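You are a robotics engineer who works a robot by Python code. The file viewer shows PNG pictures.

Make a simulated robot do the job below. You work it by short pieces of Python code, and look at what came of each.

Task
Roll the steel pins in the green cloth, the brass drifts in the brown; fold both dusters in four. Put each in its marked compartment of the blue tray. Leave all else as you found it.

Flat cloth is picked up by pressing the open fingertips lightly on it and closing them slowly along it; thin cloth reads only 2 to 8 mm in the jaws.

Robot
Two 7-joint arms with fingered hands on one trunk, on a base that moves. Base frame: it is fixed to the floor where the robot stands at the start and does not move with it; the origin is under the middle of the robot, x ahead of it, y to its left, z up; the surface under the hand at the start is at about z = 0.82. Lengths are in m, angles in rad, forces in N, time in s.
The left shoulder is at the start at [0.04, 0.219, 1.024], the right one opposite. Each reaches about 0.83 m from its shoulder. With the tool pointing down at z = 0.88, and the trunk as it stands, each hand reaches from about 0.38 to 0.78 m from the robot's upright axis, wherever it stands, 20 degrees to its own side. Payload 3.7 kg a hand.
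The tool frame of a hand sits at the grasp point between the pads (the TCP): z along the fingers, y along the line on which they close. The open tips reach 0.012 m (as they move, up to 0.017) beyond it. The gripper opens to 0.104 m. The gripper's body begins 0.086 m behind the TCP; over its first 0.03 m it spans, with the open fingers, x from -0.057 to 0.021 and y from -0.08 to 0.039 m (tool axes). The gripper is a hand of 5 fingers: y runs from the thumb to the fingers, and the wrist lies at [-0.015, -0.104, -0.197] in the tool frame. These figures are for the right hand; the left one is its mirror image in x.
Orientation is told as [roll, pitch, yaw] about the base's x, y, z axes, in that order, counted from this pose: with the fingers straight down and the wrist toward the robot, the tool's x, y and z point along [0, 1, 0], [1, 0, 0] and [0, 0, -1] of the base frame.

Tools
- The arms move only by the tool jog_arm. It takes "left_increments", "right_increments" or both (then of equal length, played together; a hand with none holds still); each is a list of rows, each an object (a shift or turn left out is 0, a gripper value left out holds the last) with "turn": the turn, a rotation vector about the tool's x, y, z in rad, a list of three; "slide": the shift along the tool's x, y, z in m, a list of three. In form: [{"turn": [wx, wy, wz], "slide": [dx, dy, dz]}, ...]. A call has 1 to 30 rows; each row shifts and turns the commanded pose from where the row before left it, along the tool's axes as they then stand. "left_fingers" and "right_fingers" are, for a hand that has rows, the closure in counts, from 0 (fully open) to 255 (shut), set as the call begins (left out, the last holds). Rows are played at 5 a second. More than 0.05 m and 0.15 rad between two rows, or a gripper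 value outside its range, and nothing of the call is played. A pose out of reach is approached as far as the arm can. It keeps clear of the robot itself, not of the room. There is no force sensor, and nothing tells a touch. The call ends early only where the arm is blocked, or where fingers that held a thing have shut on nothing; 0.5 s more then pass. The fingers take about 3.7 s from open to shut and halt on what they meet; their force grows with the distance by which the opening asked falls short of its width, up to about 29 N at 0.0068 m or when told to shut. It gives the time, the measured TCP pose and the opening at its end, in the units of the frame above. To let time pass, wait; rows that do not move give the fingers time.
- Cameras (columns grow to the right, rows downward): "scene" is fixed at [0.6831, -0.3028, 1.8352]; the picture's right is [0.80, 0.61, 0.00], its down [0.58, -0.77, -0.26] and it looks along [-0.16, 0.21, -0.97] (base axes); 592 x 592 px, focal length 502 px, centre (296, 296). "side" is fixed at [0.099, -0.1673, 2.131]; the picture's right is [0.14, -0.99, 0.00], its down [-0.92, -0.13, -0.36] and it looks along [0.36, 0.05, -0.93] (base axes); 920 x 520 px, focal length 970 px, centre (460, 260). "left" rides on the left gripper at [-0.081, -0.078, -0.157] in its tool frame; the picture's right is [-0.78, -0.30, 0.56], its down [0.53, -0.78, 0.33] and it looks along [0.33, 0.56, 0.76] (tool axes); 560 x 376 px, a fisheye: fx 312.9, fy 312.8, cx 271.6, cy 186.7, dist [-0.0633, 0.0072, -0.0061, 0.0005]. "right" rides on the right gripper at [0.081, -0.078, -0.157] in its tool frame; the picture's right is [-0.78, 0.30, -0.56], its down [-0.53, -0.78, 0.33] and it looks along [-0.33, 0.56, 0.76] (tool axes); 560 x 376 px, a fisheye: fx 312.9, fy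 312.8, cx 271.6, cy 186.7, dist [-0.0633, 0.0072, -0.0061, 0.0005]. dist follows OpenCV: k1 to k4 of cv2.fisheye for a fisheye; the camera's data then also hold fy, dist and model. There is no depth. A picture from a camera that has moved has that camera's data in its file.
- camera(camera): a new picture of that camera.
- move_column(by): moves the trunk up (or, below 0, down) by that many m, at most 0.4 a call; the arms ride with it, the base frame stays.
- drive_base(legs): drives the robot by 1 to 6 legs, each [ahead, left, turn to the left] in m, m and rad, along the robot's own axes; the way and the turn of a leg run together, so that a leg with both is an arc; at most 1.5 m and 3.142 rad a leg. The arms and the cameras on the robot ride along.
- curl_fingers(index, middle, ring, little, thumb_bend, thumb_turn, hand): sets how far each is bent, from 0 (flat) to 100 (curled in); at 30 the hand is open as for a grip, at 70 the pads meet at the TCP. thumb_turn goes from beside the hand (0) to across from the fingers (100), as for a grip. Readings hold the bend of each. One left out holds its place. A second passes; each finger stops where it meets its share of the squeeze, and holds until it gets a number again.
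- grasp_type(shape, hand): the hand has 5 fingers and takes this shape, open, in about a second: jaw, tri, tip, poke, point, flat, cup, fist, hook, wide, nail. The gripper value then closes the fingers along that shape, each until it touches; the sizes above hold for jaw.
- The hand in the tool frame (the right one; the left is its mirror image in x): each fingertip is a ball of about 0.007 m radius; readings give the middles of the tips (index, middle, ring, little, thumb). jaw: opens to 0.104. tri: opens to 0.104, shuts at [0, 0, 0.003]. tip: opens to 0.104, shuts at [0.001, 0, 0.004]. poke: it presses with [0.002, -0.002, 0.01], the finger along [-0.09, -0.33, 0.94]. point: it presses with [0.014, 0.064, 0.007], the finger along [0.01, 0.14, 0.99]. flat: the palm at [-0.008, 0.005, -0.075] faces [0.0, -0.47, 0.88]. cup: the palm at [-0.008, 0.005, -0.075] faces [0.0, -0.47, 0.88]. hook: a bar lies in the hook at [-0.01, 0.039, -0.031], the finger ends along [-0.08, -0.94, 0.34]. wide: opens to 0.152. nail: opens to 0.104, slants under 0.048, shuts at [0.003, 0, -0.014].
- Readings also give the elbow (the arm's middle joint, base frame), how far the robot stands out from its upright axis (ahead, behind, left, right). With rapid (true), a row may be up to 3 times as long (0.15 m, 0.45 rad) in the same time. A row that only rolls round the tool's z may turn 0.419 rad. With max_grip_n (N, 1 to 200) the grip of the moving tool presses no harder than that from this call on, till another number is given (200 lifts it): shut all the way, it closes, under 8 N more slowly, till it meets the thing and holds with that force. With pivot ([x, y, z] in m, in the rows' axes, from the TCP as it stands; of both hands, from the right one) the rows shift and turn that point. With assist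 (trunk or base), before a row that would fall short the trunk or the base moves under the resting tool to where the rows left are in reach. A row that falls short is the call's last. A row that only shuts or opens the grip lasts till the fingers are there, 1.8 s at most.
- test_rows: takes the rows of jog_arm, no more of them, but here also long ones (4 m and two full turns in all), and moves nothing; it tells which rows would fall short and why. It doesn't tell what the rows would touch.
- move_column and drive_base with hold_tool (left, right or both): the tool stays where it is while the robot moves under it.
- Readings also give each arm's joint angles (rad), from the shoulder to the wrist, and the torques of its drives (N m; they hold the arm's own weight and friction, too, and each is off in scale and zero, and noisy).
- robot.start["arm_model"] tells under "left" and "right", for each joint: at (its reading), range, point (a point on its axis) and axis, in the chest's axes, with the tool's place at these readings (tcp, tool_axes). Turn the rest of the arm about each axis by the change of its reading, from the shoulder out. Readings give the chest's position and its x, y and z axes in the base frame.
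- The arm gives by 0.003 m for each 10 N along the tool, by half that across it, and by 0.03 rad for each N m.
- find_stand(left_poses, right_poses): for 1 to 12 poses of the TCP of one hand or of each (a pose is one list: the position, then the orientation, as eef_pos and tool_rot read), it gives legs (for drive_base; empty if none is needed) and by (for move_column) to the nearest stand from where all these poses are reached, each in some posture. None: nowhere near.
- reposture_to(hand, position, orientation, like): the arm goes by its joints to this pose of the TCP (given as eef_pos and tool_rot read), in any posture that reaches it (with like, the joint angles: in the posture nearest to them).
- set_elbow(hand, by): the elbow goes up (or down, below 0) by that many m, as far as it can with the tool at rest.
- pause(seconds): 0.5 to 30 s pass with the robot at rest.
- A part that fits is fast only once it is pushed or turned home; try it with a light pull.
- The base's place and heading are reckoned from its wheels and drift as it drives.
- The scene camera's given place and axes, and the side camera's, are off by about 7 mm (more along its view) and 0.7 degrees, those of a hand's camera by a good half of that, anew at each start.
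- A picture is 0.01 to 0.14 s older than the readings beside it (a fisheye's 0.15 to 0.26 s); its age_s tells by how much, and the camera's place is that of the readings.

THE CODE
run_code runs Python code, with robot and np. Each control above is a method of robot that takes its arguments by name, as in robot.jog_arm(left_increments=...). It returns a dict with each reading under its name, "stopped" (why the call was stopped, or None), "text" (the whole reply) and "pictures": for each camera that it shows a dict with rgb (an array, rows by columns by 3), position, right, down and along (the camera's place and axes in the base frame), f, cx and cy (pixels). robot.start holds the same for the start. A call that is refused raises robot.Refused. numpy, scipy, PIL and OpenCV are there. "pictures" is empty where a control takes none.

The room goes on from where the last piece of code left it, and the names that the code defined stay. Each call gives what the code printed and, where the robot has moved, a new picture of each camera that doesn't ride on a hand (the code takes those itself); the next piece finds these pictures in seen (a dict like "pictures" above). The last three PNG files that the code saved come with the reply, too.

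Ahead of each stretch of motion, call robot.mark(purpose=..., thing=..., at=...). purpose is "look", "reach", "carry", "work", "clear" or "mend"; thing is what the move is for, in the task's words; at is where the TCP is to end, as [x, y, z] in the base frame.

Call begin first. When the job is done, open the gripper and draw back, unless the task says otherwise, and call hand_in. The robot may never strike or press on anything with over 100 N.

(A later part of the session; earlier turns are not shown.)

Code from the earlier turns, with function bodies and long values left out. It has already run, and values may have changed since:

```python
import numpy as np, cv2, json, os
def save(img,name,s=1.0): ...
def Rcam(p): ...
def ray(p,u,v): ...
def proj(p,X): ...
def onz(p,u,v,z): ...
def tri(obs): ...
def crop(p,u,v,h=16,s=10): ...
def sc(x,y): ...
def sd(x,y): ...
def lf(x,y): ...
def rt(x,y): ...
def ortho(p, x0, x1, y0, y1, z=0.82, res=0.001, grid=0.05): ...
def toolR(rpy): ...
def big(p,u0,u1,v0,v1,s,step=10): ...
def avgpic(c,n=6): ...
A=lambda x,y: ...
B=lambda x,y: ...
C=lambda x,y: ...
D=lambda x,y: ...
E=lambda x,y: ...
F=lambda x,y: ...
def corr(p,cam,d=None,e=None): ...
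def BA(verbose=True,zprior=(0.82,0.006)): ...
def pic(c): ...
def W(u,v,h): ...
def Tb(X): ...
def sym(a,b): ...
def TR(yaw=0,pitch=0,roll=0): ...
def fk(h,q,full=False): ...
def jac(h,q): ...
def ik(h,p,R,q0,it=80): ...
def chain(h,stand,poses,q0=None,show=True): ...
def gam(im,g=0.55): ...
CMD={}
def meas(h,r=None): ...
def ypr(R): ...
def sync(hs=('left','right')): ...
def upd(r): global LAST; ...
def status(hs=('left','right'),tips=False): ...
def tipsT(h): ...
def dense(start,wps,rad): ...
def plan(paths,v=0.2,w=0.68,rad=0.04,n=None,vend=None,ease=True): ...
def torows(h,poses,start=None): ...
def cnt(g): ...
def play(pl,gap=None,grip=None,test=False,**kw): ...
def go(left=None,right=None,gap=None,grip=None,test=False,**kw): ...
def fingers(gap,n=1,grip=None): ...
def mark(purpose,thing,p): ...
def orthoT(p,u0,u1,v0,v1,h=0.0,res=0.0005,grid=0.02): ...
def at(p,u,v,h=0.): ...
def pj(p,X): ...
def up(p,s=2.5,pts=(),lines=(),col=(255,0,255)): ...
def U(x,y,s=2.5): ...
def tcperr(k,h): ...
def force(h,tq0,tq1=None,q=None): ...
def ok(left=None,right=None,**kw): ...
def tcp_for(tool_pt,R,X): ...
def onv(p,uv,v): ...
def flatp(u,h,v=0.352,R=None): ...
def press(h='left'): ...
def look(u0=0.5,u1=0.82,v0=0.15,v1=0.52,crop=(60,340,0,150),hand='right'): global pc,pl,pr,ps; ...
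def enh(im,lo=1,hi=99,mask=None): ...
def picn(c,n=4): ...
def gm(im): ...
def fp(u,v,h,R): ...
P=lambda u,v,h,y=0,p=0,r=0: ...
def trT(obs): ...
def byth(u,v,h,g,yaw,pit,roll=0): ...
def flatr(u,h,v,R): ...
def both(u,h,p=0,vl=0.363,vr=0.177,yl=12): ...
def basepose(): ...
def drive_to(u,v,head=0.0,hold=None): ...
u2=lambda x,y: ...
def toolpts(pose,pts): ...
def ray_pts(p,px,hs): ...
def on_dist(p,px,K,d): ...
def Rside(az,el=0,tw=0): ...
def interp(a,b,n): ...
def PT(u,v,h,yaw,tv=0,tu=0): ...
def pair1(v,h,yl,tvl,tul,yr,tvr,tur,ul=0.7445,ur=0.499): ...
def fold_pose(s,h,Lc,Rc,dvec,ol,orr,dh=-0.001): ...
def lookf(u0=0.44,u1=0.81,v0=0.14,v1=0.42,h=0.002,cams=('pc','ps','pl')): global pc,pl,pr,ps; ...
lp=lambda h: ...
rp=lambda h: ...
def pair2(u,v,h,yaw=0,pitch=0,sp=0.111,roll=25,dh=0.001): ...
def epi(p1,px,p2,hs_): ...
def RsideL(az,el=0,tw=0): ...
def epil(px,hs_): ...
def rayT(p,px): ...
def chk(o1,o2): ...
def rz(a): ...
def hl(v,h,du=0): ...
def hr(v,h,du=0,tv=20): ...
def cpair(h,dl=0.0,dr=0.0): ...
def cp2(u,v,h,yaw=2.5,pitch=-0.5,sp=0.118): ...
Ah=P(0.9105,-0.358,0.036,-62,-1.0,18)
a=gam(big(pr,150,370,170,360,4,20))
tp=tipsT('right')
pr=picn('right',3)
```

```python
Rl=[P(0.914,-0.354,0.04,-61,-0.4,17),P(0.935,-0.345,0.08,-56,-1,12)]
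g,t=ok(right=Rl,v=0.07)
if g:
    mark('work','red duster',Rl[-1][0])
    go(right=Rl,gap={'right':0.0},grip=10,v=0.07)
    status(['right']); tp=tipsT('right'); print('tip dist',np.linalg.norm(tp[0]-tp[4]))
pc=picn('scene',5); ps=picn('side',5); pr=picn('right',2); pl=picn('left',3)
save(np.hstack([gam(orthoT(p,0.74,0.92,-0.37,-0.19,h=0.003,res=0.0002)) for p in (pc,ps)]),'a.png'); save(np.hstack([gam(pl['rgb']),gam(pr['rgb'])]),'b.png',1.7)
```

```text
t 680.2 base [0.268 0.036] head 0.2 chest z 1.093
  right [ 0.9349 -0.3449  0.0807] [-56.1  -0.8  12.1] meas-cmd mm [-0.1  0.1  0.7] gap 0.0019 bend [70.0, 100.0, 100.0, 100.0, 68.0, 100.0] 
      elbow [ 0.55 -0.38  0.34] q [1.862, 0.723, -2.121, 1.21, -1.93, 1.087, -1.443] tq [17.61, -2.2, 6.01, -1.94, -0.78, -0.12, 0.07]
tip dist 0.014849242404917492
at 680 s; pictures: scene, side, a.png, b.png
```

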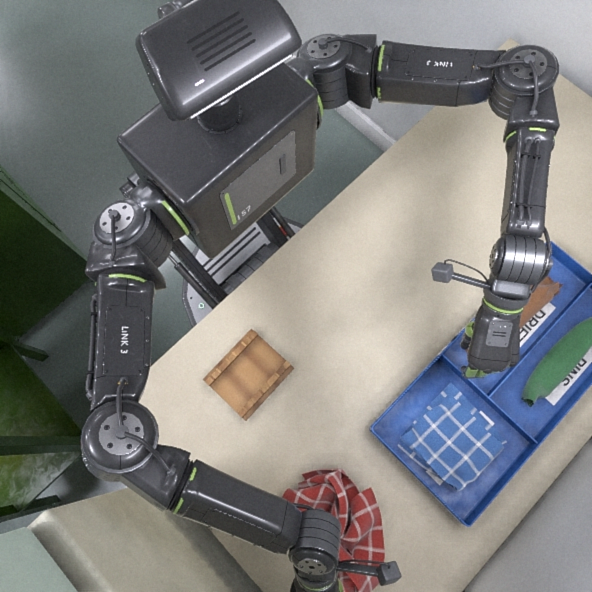

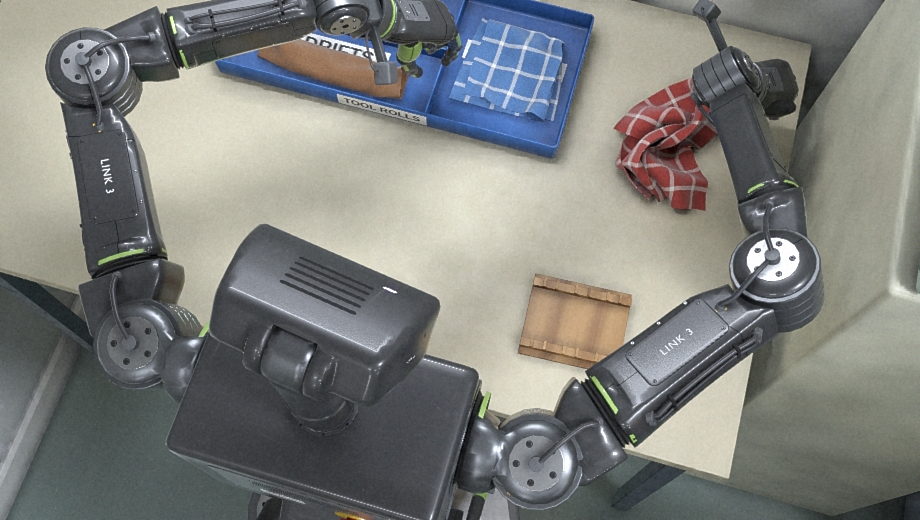

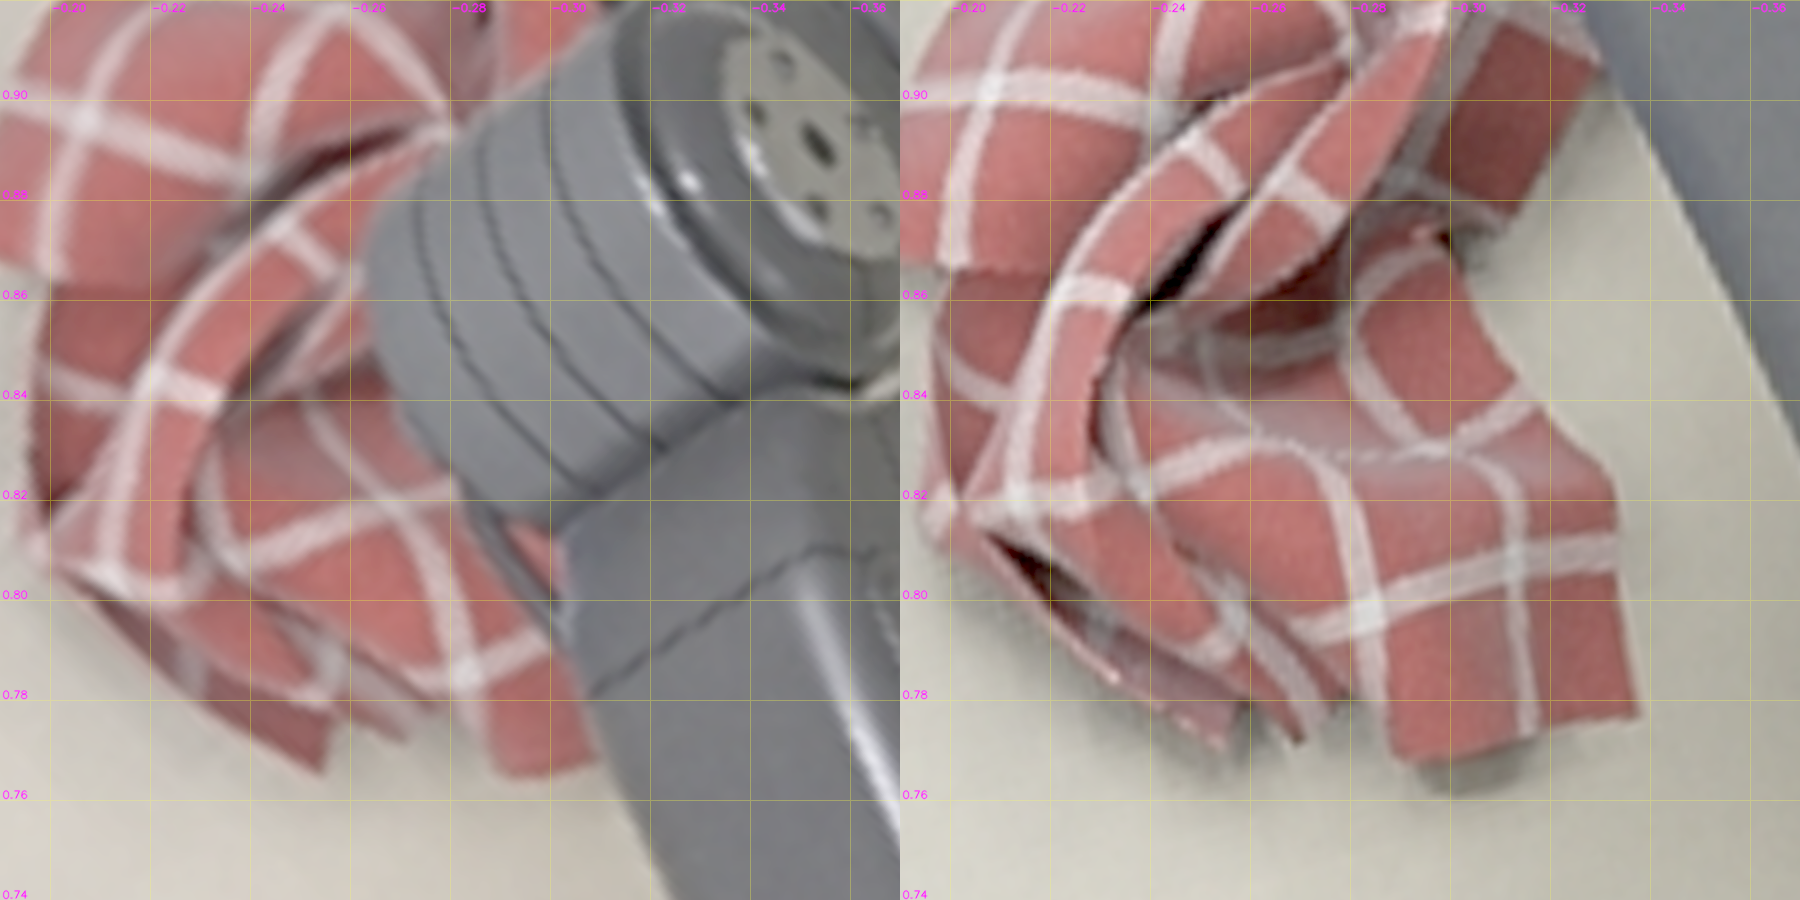

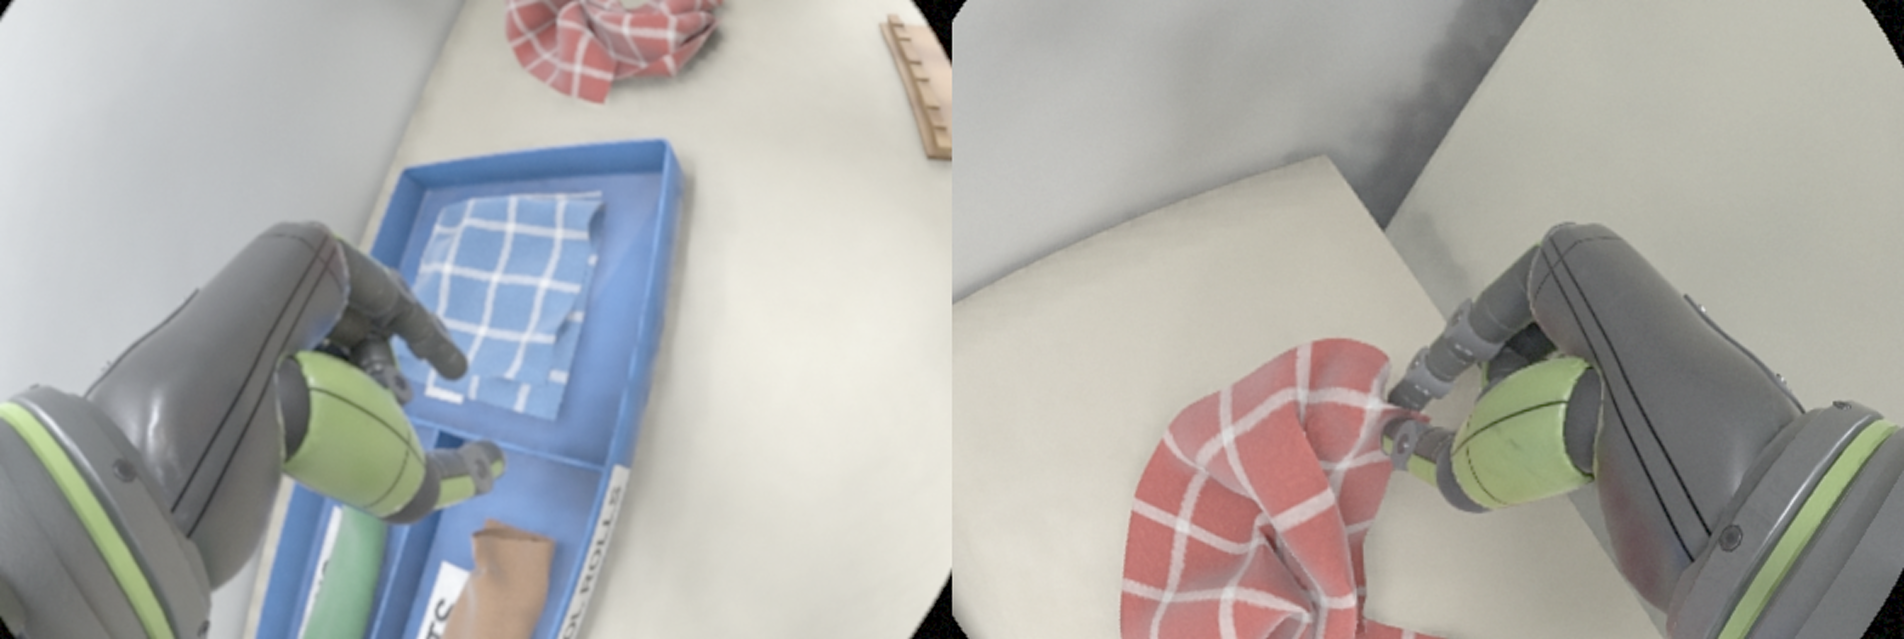

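```python
Rl=[P(0.935,-0.34,0.135,-56,-1,12)]
st=(0.27,-0.03,1.091,-8)
chain('right',st,Rl)
chain('left',st,[P(0.80,-0.10,0.11,-20,-2,-12),P(0.80,-0.22,0.075,5,-1,-25),P(0.806,-0.319,0.04,14,-0.5,-27),P(0.806,-0.319,0.01,14,-0.5,-27)])
go(right=Rl,v=0.08)
mark('reach','red duster (near corner)',(0.806,-0.319,0.01))
drive_to(0.27,-0.03,-8,hold='right')
status(['left','right'])
pc=picn('scene',3); ps=picn('side',3); pl=picn('left',3)
save(np.hstack([gam(orthoT(p,0.74,0.92,-0.37,-0.19,h=0.003,res=0.0002)) for p in (pc,ps)]),'a.png'); save(gam(pl['rgb']),'b.png',2)
```

```text
right [ 0.935 -0.34   0.135] err 0.000 margin 0.72 [ 1.77  0.39 -1.81  1.   -1.98  1.29 -1.54] elbow [ 0.56 -0.39  0.33]
   left [ 0.8  -0.1   0.11] err 0.000 margin 0.77 [ 1.67  0.49 -1.63  1.75  1.11 -1.07  1.25] elbow [0.64 0.27 0.3 ]
   left [ 0.8   -0.22   0.075] err 0.000 margin 0.53 [ 1.45  0.13 -1.51  1.53  0.74 -1.29  1.86] elbow [0.65 0.16 0.24]
   left [ 0.806 -0.319  0.04 ] err 0.000 margin 0.14 [ 1.35 -0.26 -1.49  1.04  0.59 -1.28  1.94] elbow [0.62 0.04 0.21]
   left [ 0.806 -0.319  0.01 ] err 0.000 margin 0.13 [ 1.27 -0.27 -1.47  1.    0.5  -1.24  1.93] elbow [0.61 0.04 0.19]
drive None [ 0.272 -0.028 -7.878]
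t 683.9 base [ 0.272 -0.028] head -7.9 chest z 1.093
  left [ 0.8236 -0.0542  0.1357] [-58.   -2.3  -0.1] meas-cmd mm [0. 0. 0.] gap 0.0266 bend [59.0, 93.0, 95.0, 96.0, 59.0, 100.0] 
      elbow [0.63 0.3  0.34] q [1.819, 0.59, -1.745, 1.592, 1.688, -0.852, 0.138] tq [21.22, -2.11, 7.71, 0.92, -0.37, 1.13, -0.18]
  right [ 0.9356 -0.3391  0.1355] [-56.1  -0.9  12. ] meas-cmd mm [0. 0. 0.] gap 0.0019 bend [70.0, 100.0, 100.0, 100.0, 68.0, 100.0] 
      elbow [ 0.56 -0.39  0.36] q [1.883, 0.372, -2.03, 1.052, -1.822, 1.204, -1.47] tq [18.79, -0.63, 5.31, -2.89, -0.74, -0.21, 0.02]
at 684 s; pictures: scene, side, a.png, b.png
```

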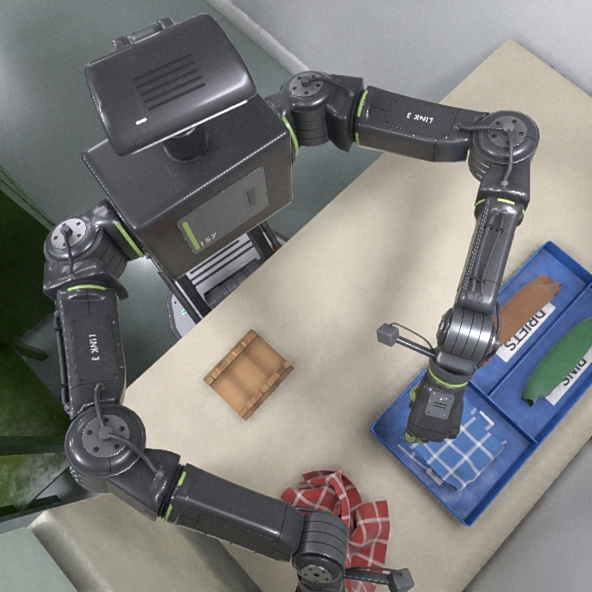

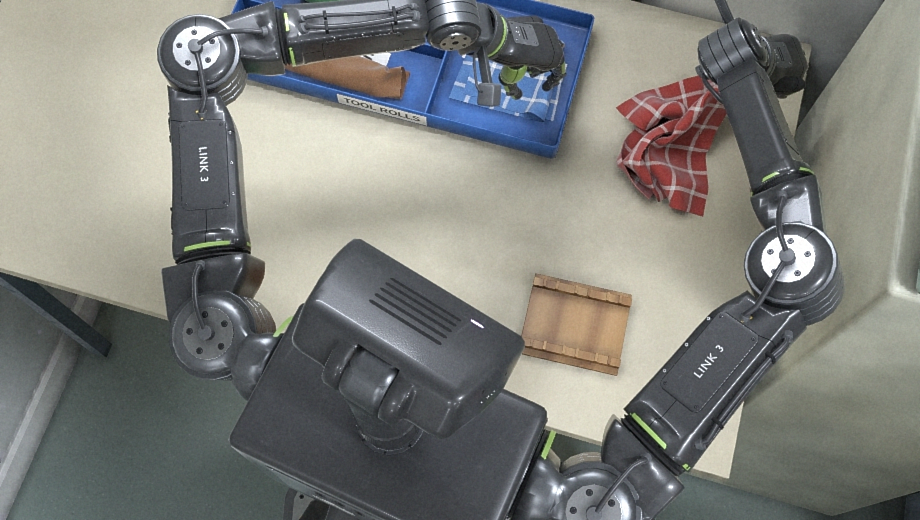

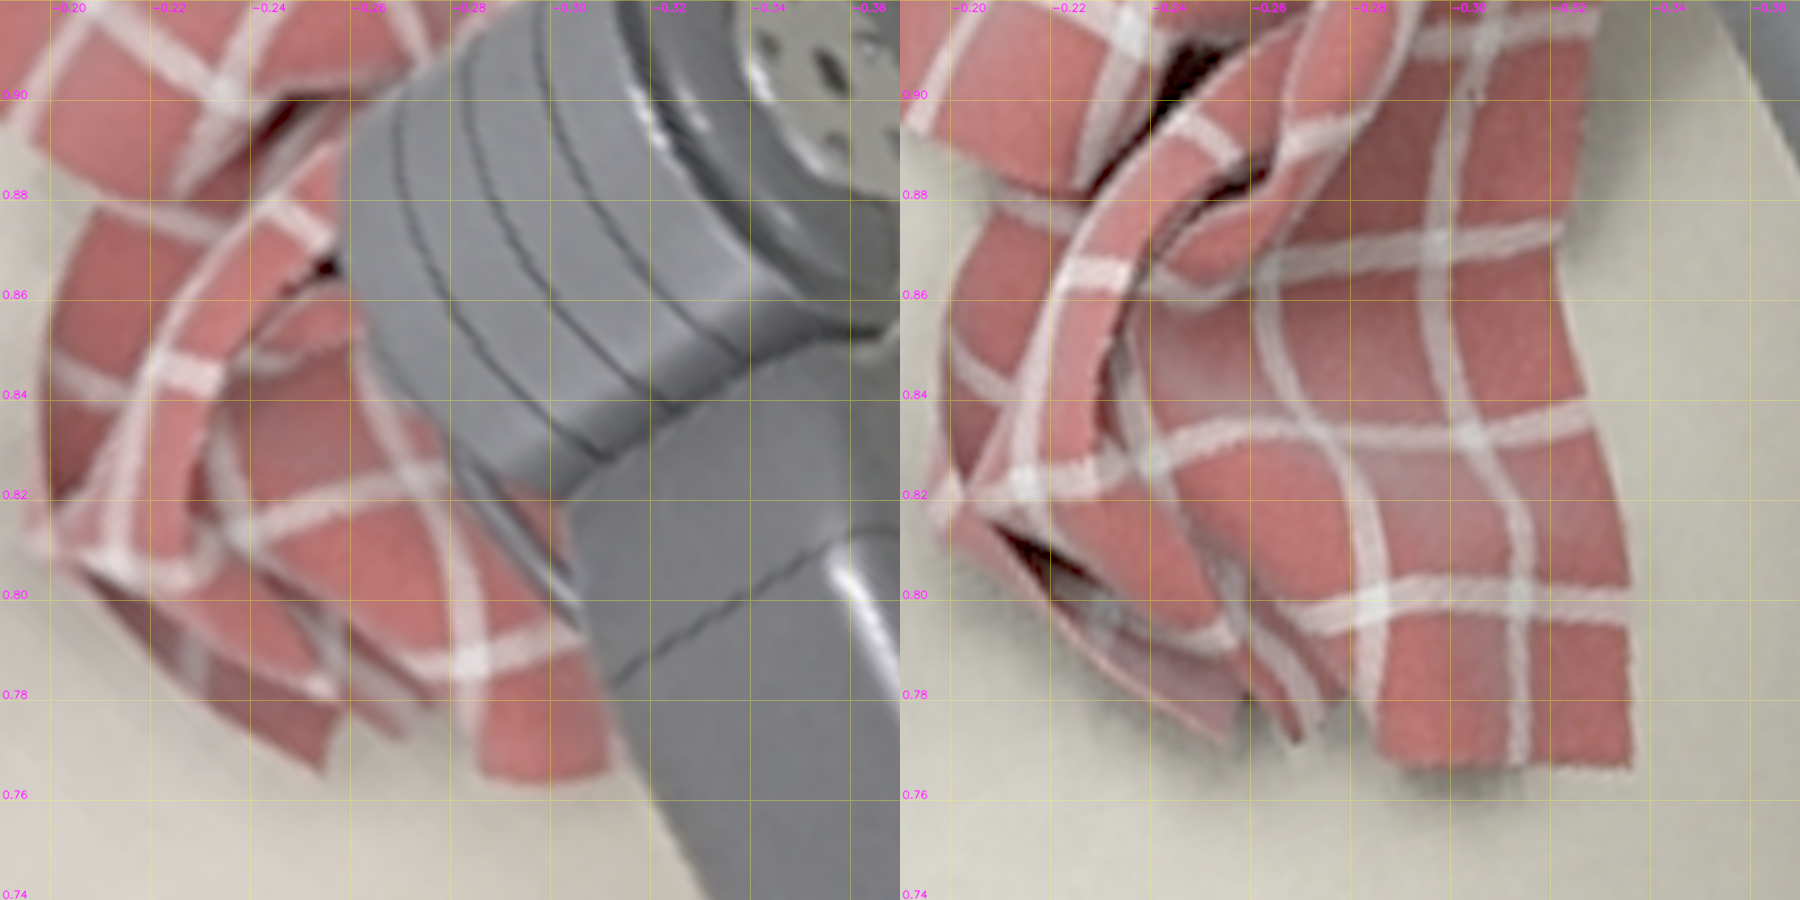

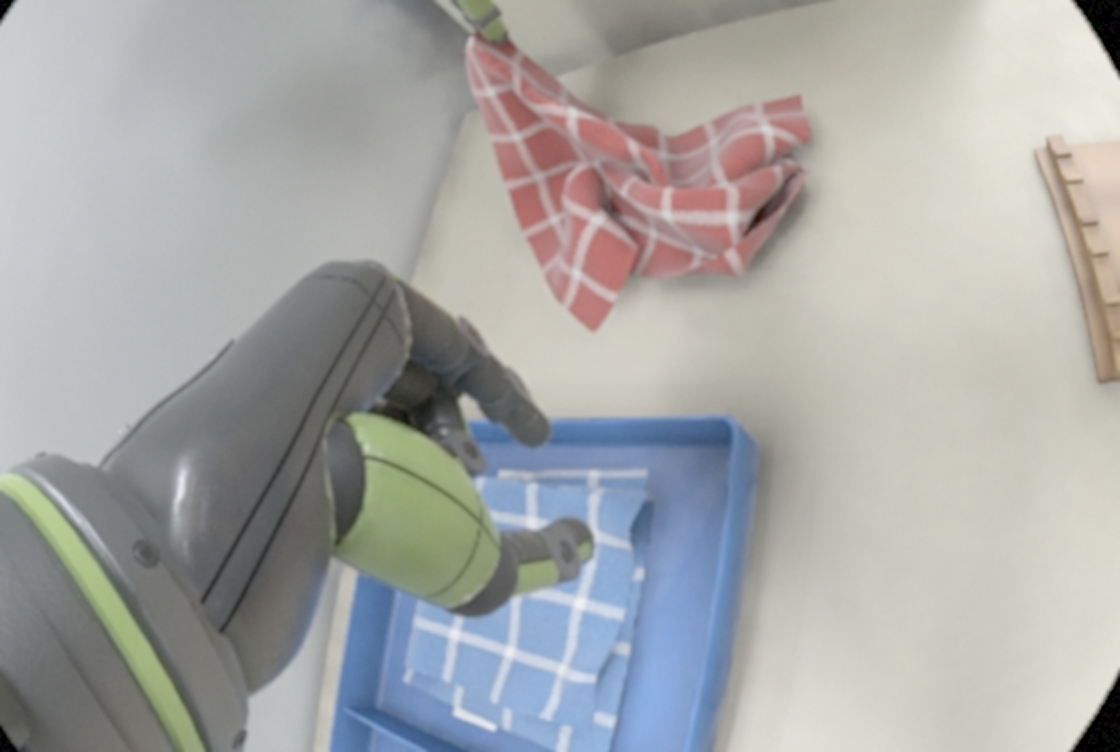

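```python
Lb=[P(0.80,-0.14,0.115,-30,-2,-10),P(0.795,-0.24,0.09,-5,-1,-21),P(0.799,-0.3205,0.042,6,-0.5,-24)]
g,t=ok(left=Lb+[P(0.799,-0.3205,0.01,6,-0.5,-24)],v=0.12)
if g:
    go(left=Lb,gap={'left':0.034},v=0.12)
    status(['left','right'],tips=True)
    pl=picn('left',4)
    save(gam(orthoT(pl,0.74,0.90,-0.38,-0.24,h=0.001,res=0.0002)),'a.png'); save(gam(pl['rgb']),'b.png',2)
```

```text
t 687.6 base [ 0.272 -0.029] head -7.9 chest z 1.092
  left [ 0.7991 -0.3202  0.0415] [  5.9  -0.4 -24. ] meas-cmd mm [ 0.1  0.3 -0.5] gap 0.0324 bend [57.0, 93.0, 95.0, 96.0, 57.0, 100.0] 
      elbow [0.63 0.05 0.25] q [1.492, -0.22, -1.662, 1.1, 0.813, -1.157, 1.899] tq [21.48, -1.85, 5.99, 2.86, -1.02, 0.45, -0.14]
      tips [[0.8234, -0.3188, 0.0383], [0.7919, -0.2937, 0.0821], [0.7868, -0.2764, 0.0817], [0.7847, -0.2636, 0.0828], [0.7738, -0.3243, 0.0384]]
  right [ 0.9351 -0.3406  0.1355] [-56.1  -0.9  12.1] meas-cmd mm [-0.5 -1.5  0. ] gap 0.0019 bend [70.0, 100.0, 100.0, 100.0, 68.0, 100.0] 
      elbow [ 0.56 -0.39  0.36] q [1.885, 0.37, -2.03, 1.052, -1.822, 1.204, -1.47] tq [18.92, -0.17, 5.25, -2.76, -0.72, -0.17, 0.04]
      tips [[0.9406, -0.3417, 0.1318], [0.9168, -0.3495, 0.1904], [0.9008, -0.3583, 0.1941], [0.8892, -0.3627, 0.1955], [0.9301, -0.3312, 0.133]]
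at 688 s; pictures: scene, side, a.png, b.png
```

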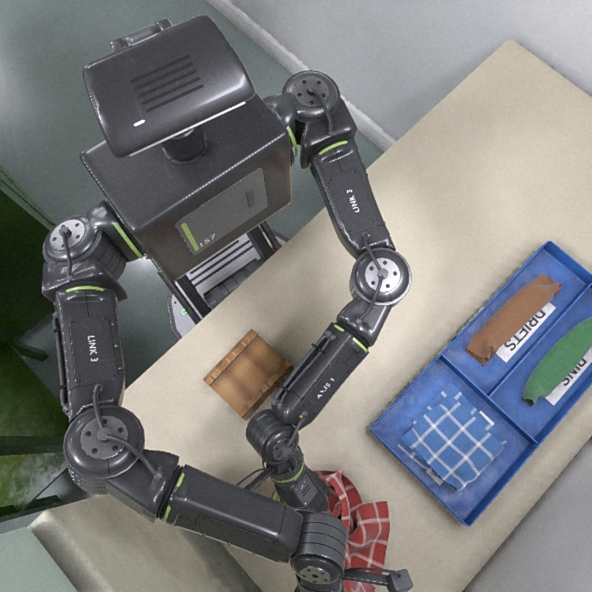

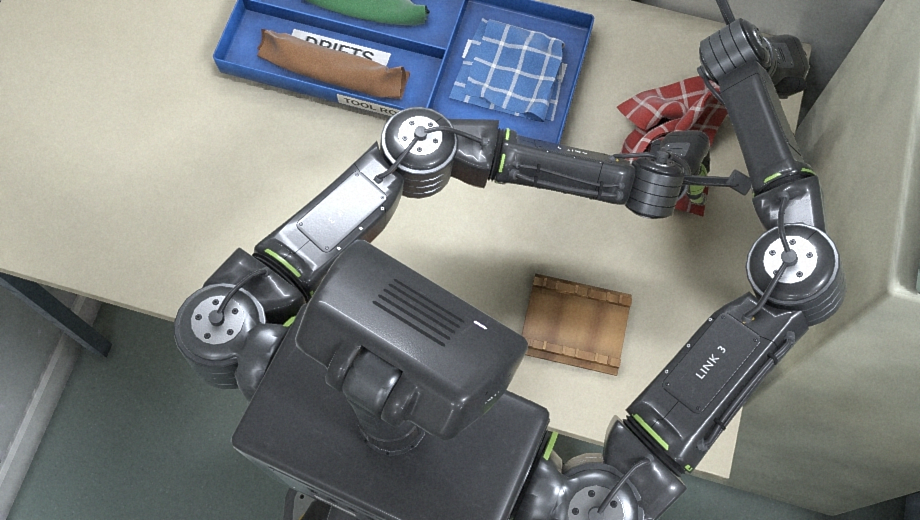

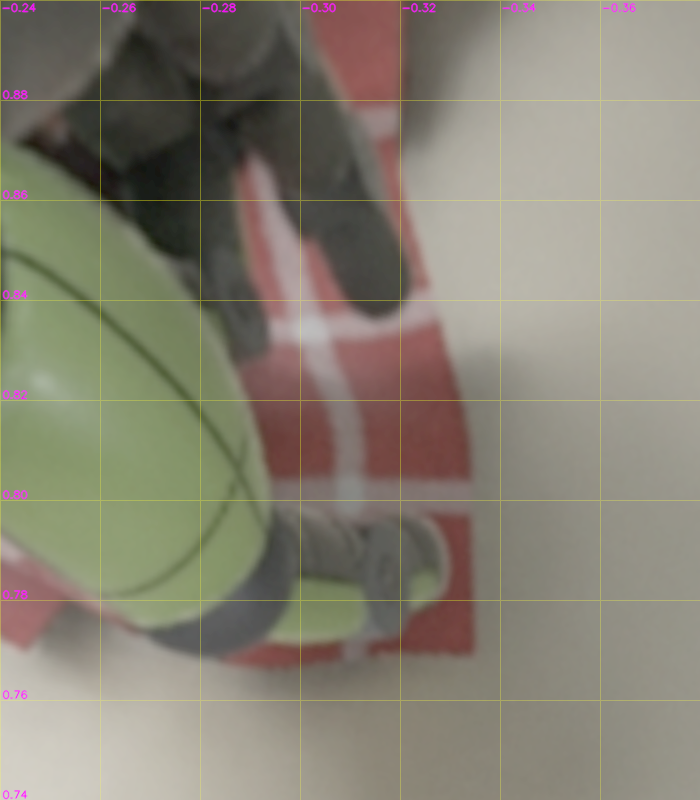

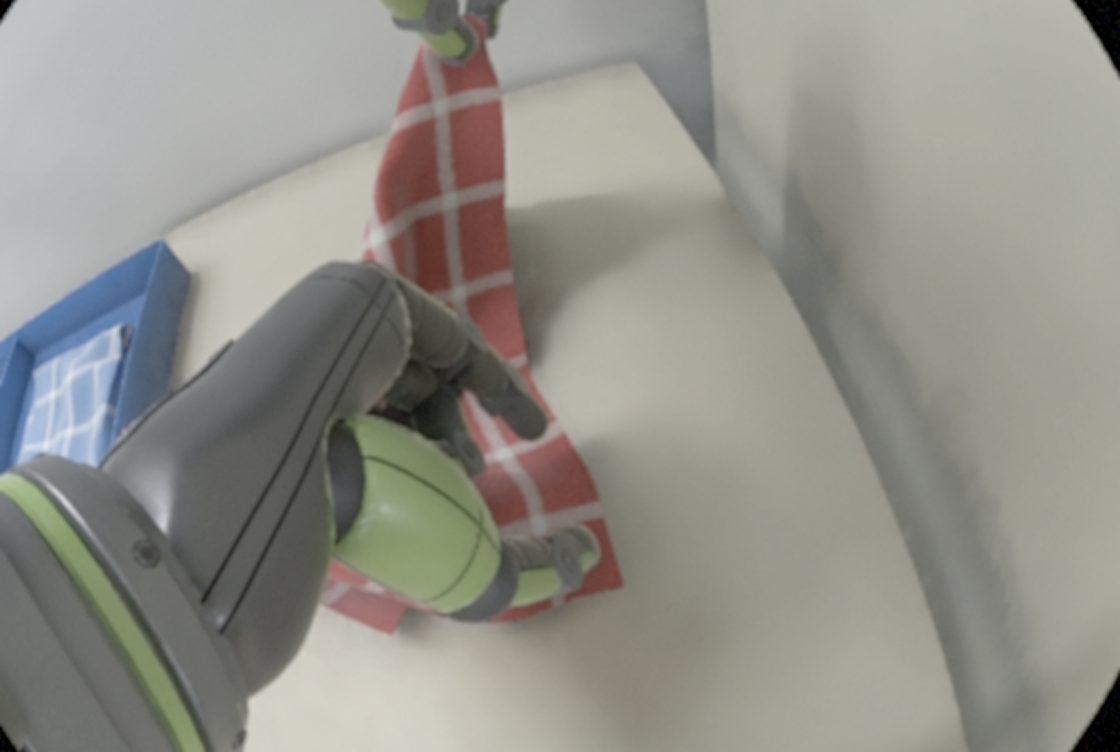

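```python
go(left=[P(0.802,-0.3195,0.009,6,-0.5,-24)],v=0.045)
status(['left'],tips=True)
m=meas('left'); dz=m[0][2]-CMD['left'][0][2]
if dz<0.003:
    go(left=[P(0.802,-0.3195,0.0065,6,-0.5,-24)],n=2); status(['left'],tips=True)
pl=picn('left',2); a=gam(big(pl,180,400,150,340,4,20))
fingers({'left':0.002},n=9,grip=6)
status(['left'],tips=True); tp=tipsT('left'); print('tip dist',np.linalg.norm(tp[0]-tp[4]))
pl=picn('left',3); save(np.hstack([a,gam(big(pl,180,400,150,340,4,20))]),'c.png')
```

```text
t 688.9 base [ 0.272 -0.028] head -7.9 chest z 1.093
  left [ 0.8019 -0.3196  0.0128] [  5.8  -0.3 -24.2] meas-cmd mm [-0.1 -0.1  3.8] gap 0.0331 bend [57.0, 93.0, 95.0, 96.0, 57.0, 100.0] 
      elbow [0.63 0.05 0.22] q [1.398, -0.225, -1.632, 1.058, 0.719, -1.134, 1.874] tq [16.5, -1.5, 3.75, 3.72, -0.41, 0.08, -0.39]
      tips [[0.8262, -0.3182, 0.0096], [0.7947, -0.2928, 0.0534], [0.7897, -0.2756, 0.0529], [0.7876, -0.2628, 0.0539], [0.7767, -0.3243, 0.0097]]
t 692.0 base [ 0.272 -0.029] head -7.9 chest z 1.093
  left [ 0.8017 -0.3208  0.0119] [  5.8  -0.3 -24.2] meas-cmd mm [-0.3 -1.3  2.9] gap 0.0036 bend [70.0, 100.0, 100.0, 100.0, 67.0, 100.0] 
      elbow [0.63 0.05 0.22] q [1.396, -0.229, -1.632, 1.056, 0.717, -1.134, 1.878] tq [17.67, -2.01, 4.37, 2.93, -0.55, -0.12, -0.32]
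      tips [[0.8059, -0.3235, 0.0091], [0.7967, -0.2905, 0.0609], [0.7915, -0.2723, 0.0611], [0.7893, -0.2595, 0.06], [0.7917, -0.3263, 0.0106]]
tip dist 0.01455266298654645
at 692 s; pictures: scene, side, c.png
```

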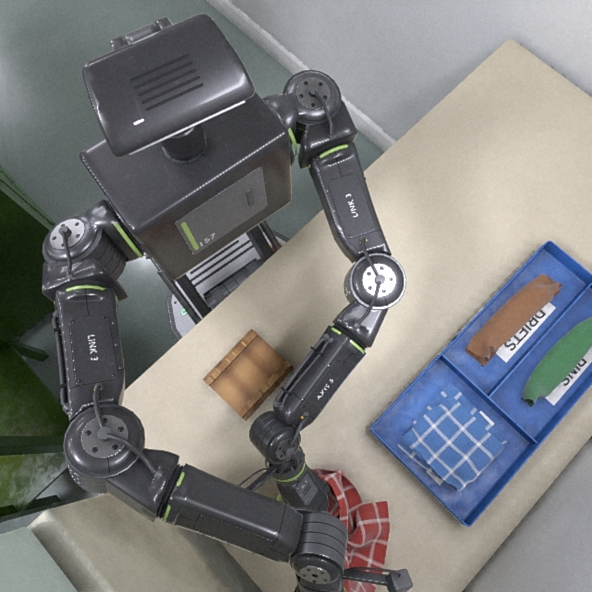

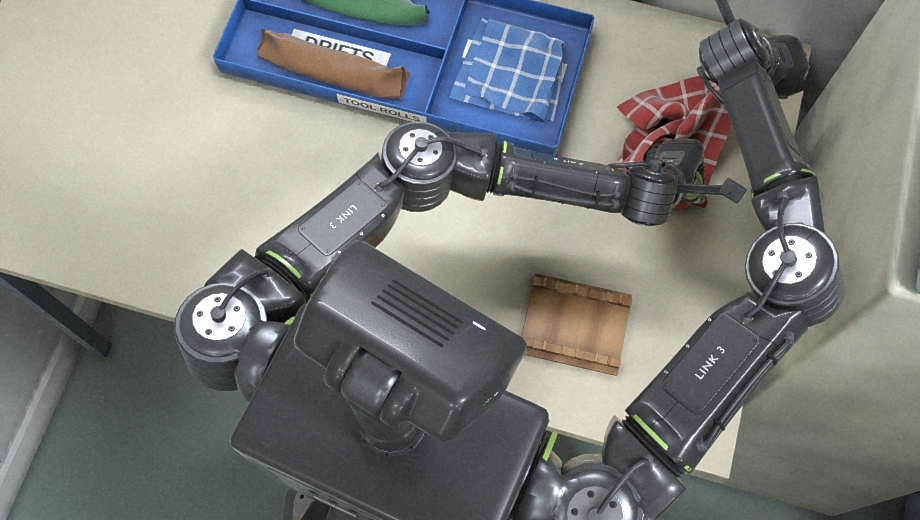

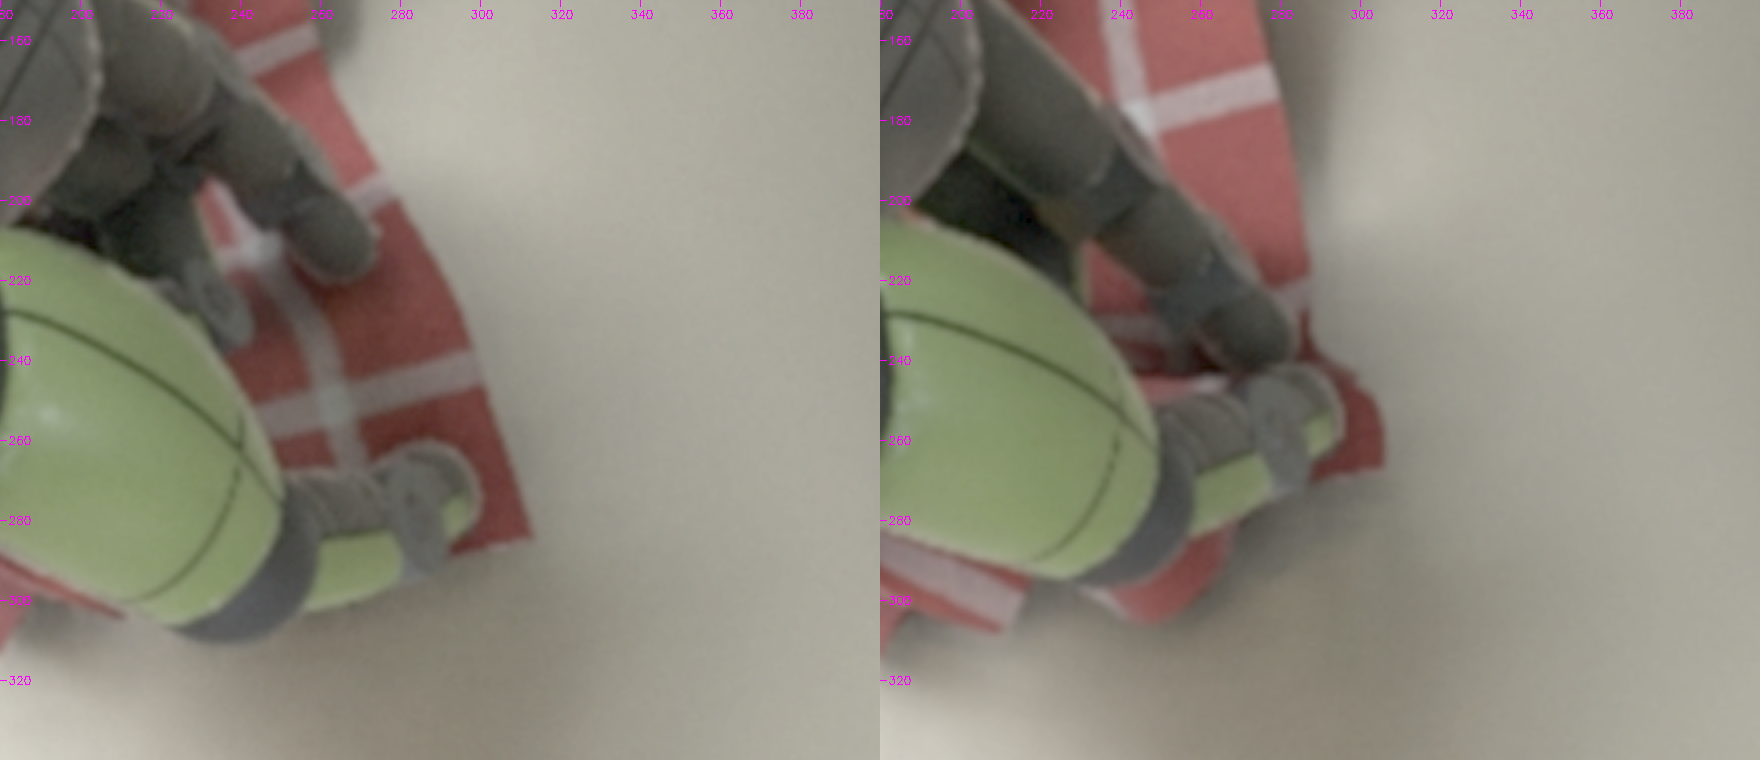

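```python
Lb=[P(0.795,-0.317,0.045,6,-0.5,-24),P(0.735,-0.26,0.14,2,-1,-22),P(0.675,-0.19,0.25,-4,-2,-20),P(0.635,-0.138,0.335,-8,-3,-18)]
Rb=[P(0.933,-0.335,0.15,-54,-1,12),P(0.905,-0.275,0.21,-38,-2,13),P(0.868,-0.215,0.28,-20,-3,14),P(0.833,-0.166,0.335,-8,-3,15)]
print([round(np.linalg.norm(a[0]-b[0]),3) for a,b in zip(Lb,Rb)])
print(ok(left=Lb,right=Rb,v=0.1)[0])
st=(0.272,-0.028,1.091,-8)
chain('right',st,Rb); chain('left',st,Lb)
st2=(0.16,0.10,1.091,0)
lay=[(0.04,0.335),(0.065,0.27),(0.13,0.22),(0.245,0.10),(0.17,0.10),(0.07,0.02)]
chain('right',st2,[P(0.735,v,h,0,-2,12) for v,h in lay]); chain('left',st2,[P(0.533,v,h,0,-2,-15) for v,h in lay])
```

```text
[np.float64(0.174), np.float64(0.184), np.float64(0.197), np.float64(0.2)]
True
   right [ 0.933 -0.335  0.15 ] err 0.000 margin 0.71 [ 1.8   0.4  -1.8   1.04 -1.97  1.3  -1.57] elbow [ 0.55 -0.4   0.34]
   right [ 0.905 -0.275  0.21 ] err 0.000 margin 0.71 [ 1.9   0.47 -1.73  1.26 -1.91  1.29 -1.7 ] elbow [ 0.54 -0.41  0.36]
   right [ 0.868 -0.215  0.28 ] err 0.000 margin 0.73 [ 2.    0.5  -1.63  1.37 -1.76  1.28 -1.93] elbow [ 0.52 -0.42  0.39]
   right [ 0.833 -0.166  0.335] err 0.000 margin 0.70 [ 2.08  0.47 -1.55  1.38 -1.61  1.3  -2.09] elbow [ 0.51 -0.41  0.42]
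   left [ 0.795 -0.317  0.045] err 0.000 margin 0.18 [ 1.39 -0.23 -1.51  1.09  0.68 -1.24  1.81] elbow [0.63 0.05 0.22]
   left [ 0.735 -0.26   0.14 ] err 0.000 margin 0.38 [ 1.66 -0.02 -1.53  1.56  0.93 -1.42  1.93] elbow [0.65 0.12 0.3 ]
   left [ 0.675 -0.19   0.25 ] err 0.000 margin 0.60 [ 2.05  0.19 -1.53  1.86  1.33 -1.4   1.92] elbow [0.62 0.19 0.42]
   left [ 0.635 -0.138  0.335] err 0.000 margin 0.57 [ 2.29  0.34 -1.45  1.91  1.6  -1.43  1.76] elbow [0.58 0.24 0.47]
   right [0.735 0.04  0.335] err 0.000 margin 0.69 [ 2.12  0.43 -1.61  1.34 -1.57  1.32 -2.12] elbow [ 0.45 -0.23  0.43]
   right [0.735 0.065 0.27 ] err 0.000 margin 0.76 [ 2.01  0.43 -1.62  1.46 -1.7   1.25 -1.98] elbow [ 0.47 -0.23  0.4 ]
   right [0.735 0.13  0.22 ] err 0.000 margin 0.68 [ 1.94  0.28 -1.66  1.44 -1.8   1.2  -1.83] elbow [ 0.49 -0.19  0.38]
   right [0.735 0.245 0.1  ] err 0.000 margin 0.34 [ 1.72 -0.06 -1.75  1.21 -2.01  1.11 -1.64] elbow [ 0.51 -0.08  0.32]
   right [0.735 0.17  0.1  ] err 0.000 margin 0.58 [ 1.74  0.18 -1.76  1.44 -2.04  1.09 -1.63] elbow [ 0.51 -0.15  0.32]
   right [0.735 0.07  0.02 ] err 0.000 margin 0.62 [ 1.57  0.46 -1.78  1.62 -2.24  0.99 -1.64] elbow [ 0.49 -0.24  0.27]
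   left [0.533 0.04  0.335] err 0.000 margin 0.53 [ 2.3   0.3  -1.46  1.86  1.64 -1.47  1.73] elbow [0.43 0.4  0.48]
   left [0.533 0.065 0.27 ] err 0.000 margin 0.44 [ 2.22  0.39 -1.54  2.08  1.52 -1.4   1.84] elbow [0.44 0.42 0.45]
   left [0.533 0.13  0.22 ] err 0.000 margin 0.22 [ 2.11  0.62 -1.58  2.29  1.39 -1.37  1.83] elbow [0.43 0.49 0.41]
   left [0.533 0.245 0.1  ] err 0.009 margin 0.00 [ 1.65  1.11 -1.6   2.51  0.96 -1.26  1.6 ] elbow [0.36 0.6  0.28]
   left [0.533 0.17  0.1  ] err 0.000 margin 0.04 [ 1.65  0.78 -1.6   2.47  0.91 -1.42  1.84] elbow [0.44 0.53 0.29]
   left [0.533 0.07  0.02 ] err 0.000 margin 0.26 [ 1.41  0.38 -1.69  2.26  0.62 -1.54  2.  ] elbow [0.5  0.42 0.22]
at 692 s; pictures: scene, side
```

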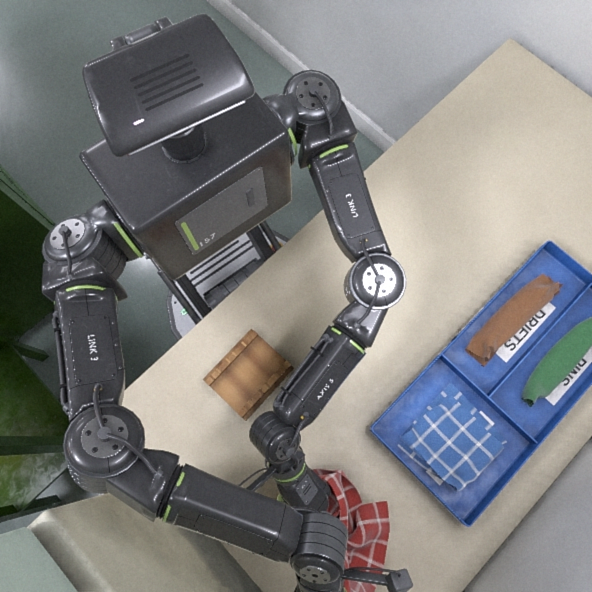

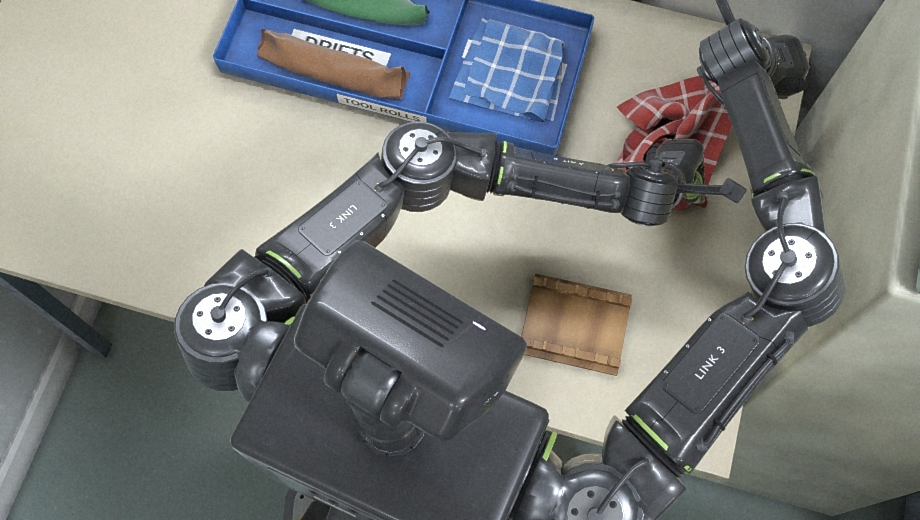

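```python
mark('work','red duster',Rb[-1][0])
go(left=Lb[:1],right=Rb[:1],gap={'left':0.0},grip=10,n=4)
tp=tipsT('left'); d=np.linalg.norm(tp[0]-tp[4]); print('left tip dist',d)
if d>0.0132:
    go(left=Lb[1:],right=Rb[1:],v=0.11)
status(['left','right'])
for h in ('left','right'): tp=tipsT(h); print(h,'tip dist',np.linalg.norm(tp[0]-tp[4]))
pl=picn('left',2); pr=picn('right',2); save(np.hstack([gam(pl['rgb']),gam(pr['rgb'])]),'c.png',1.7)
```

```text
left tip dist 0.014272000560538164
t 698.1 base [ 0.272 -0.029] head -7.9 chest z 1.093
  left [ 0.6345 -0.1386  0.3348] [ -8.1  -3.  -18. ] meas-cmd mm [-0.5 -0.6 -0.2] gap 0.0 bend [69.0, 99.0, 100.0, 100.0, 67.0, 100.0] 
      elbow [0.63 0.21 0.41] q [2.005, 0.276, -1.14, 1.932, 1.419, -1.735, 1.752] tq [17.38, -0.68, 5.96, 0.53, -0.89, 0.32, -0.14]
  right [ 0.8325 -0.1669  0.3346] [-8.2 -2.9 15.1] meas-cmd mm [-0.5 -0.9 -0.4] gap 0.0019 bend [70.0, 100.0, 100.0, 100.0, 68.0, 100.0] 
      elbow [ 0.5  -0.41  0.44] q [2.178, 0.466, -1.695, 1.398, -1.51, 1.22, -2.068] tq [15.64, 0.09, 6.29, -2.98, -0.53, -0.64, 0.03]
left tip dist 0.015205591076969031
right tip dist 0.014922801345591903
at 698 s; pictures: scene, side, c.png
```

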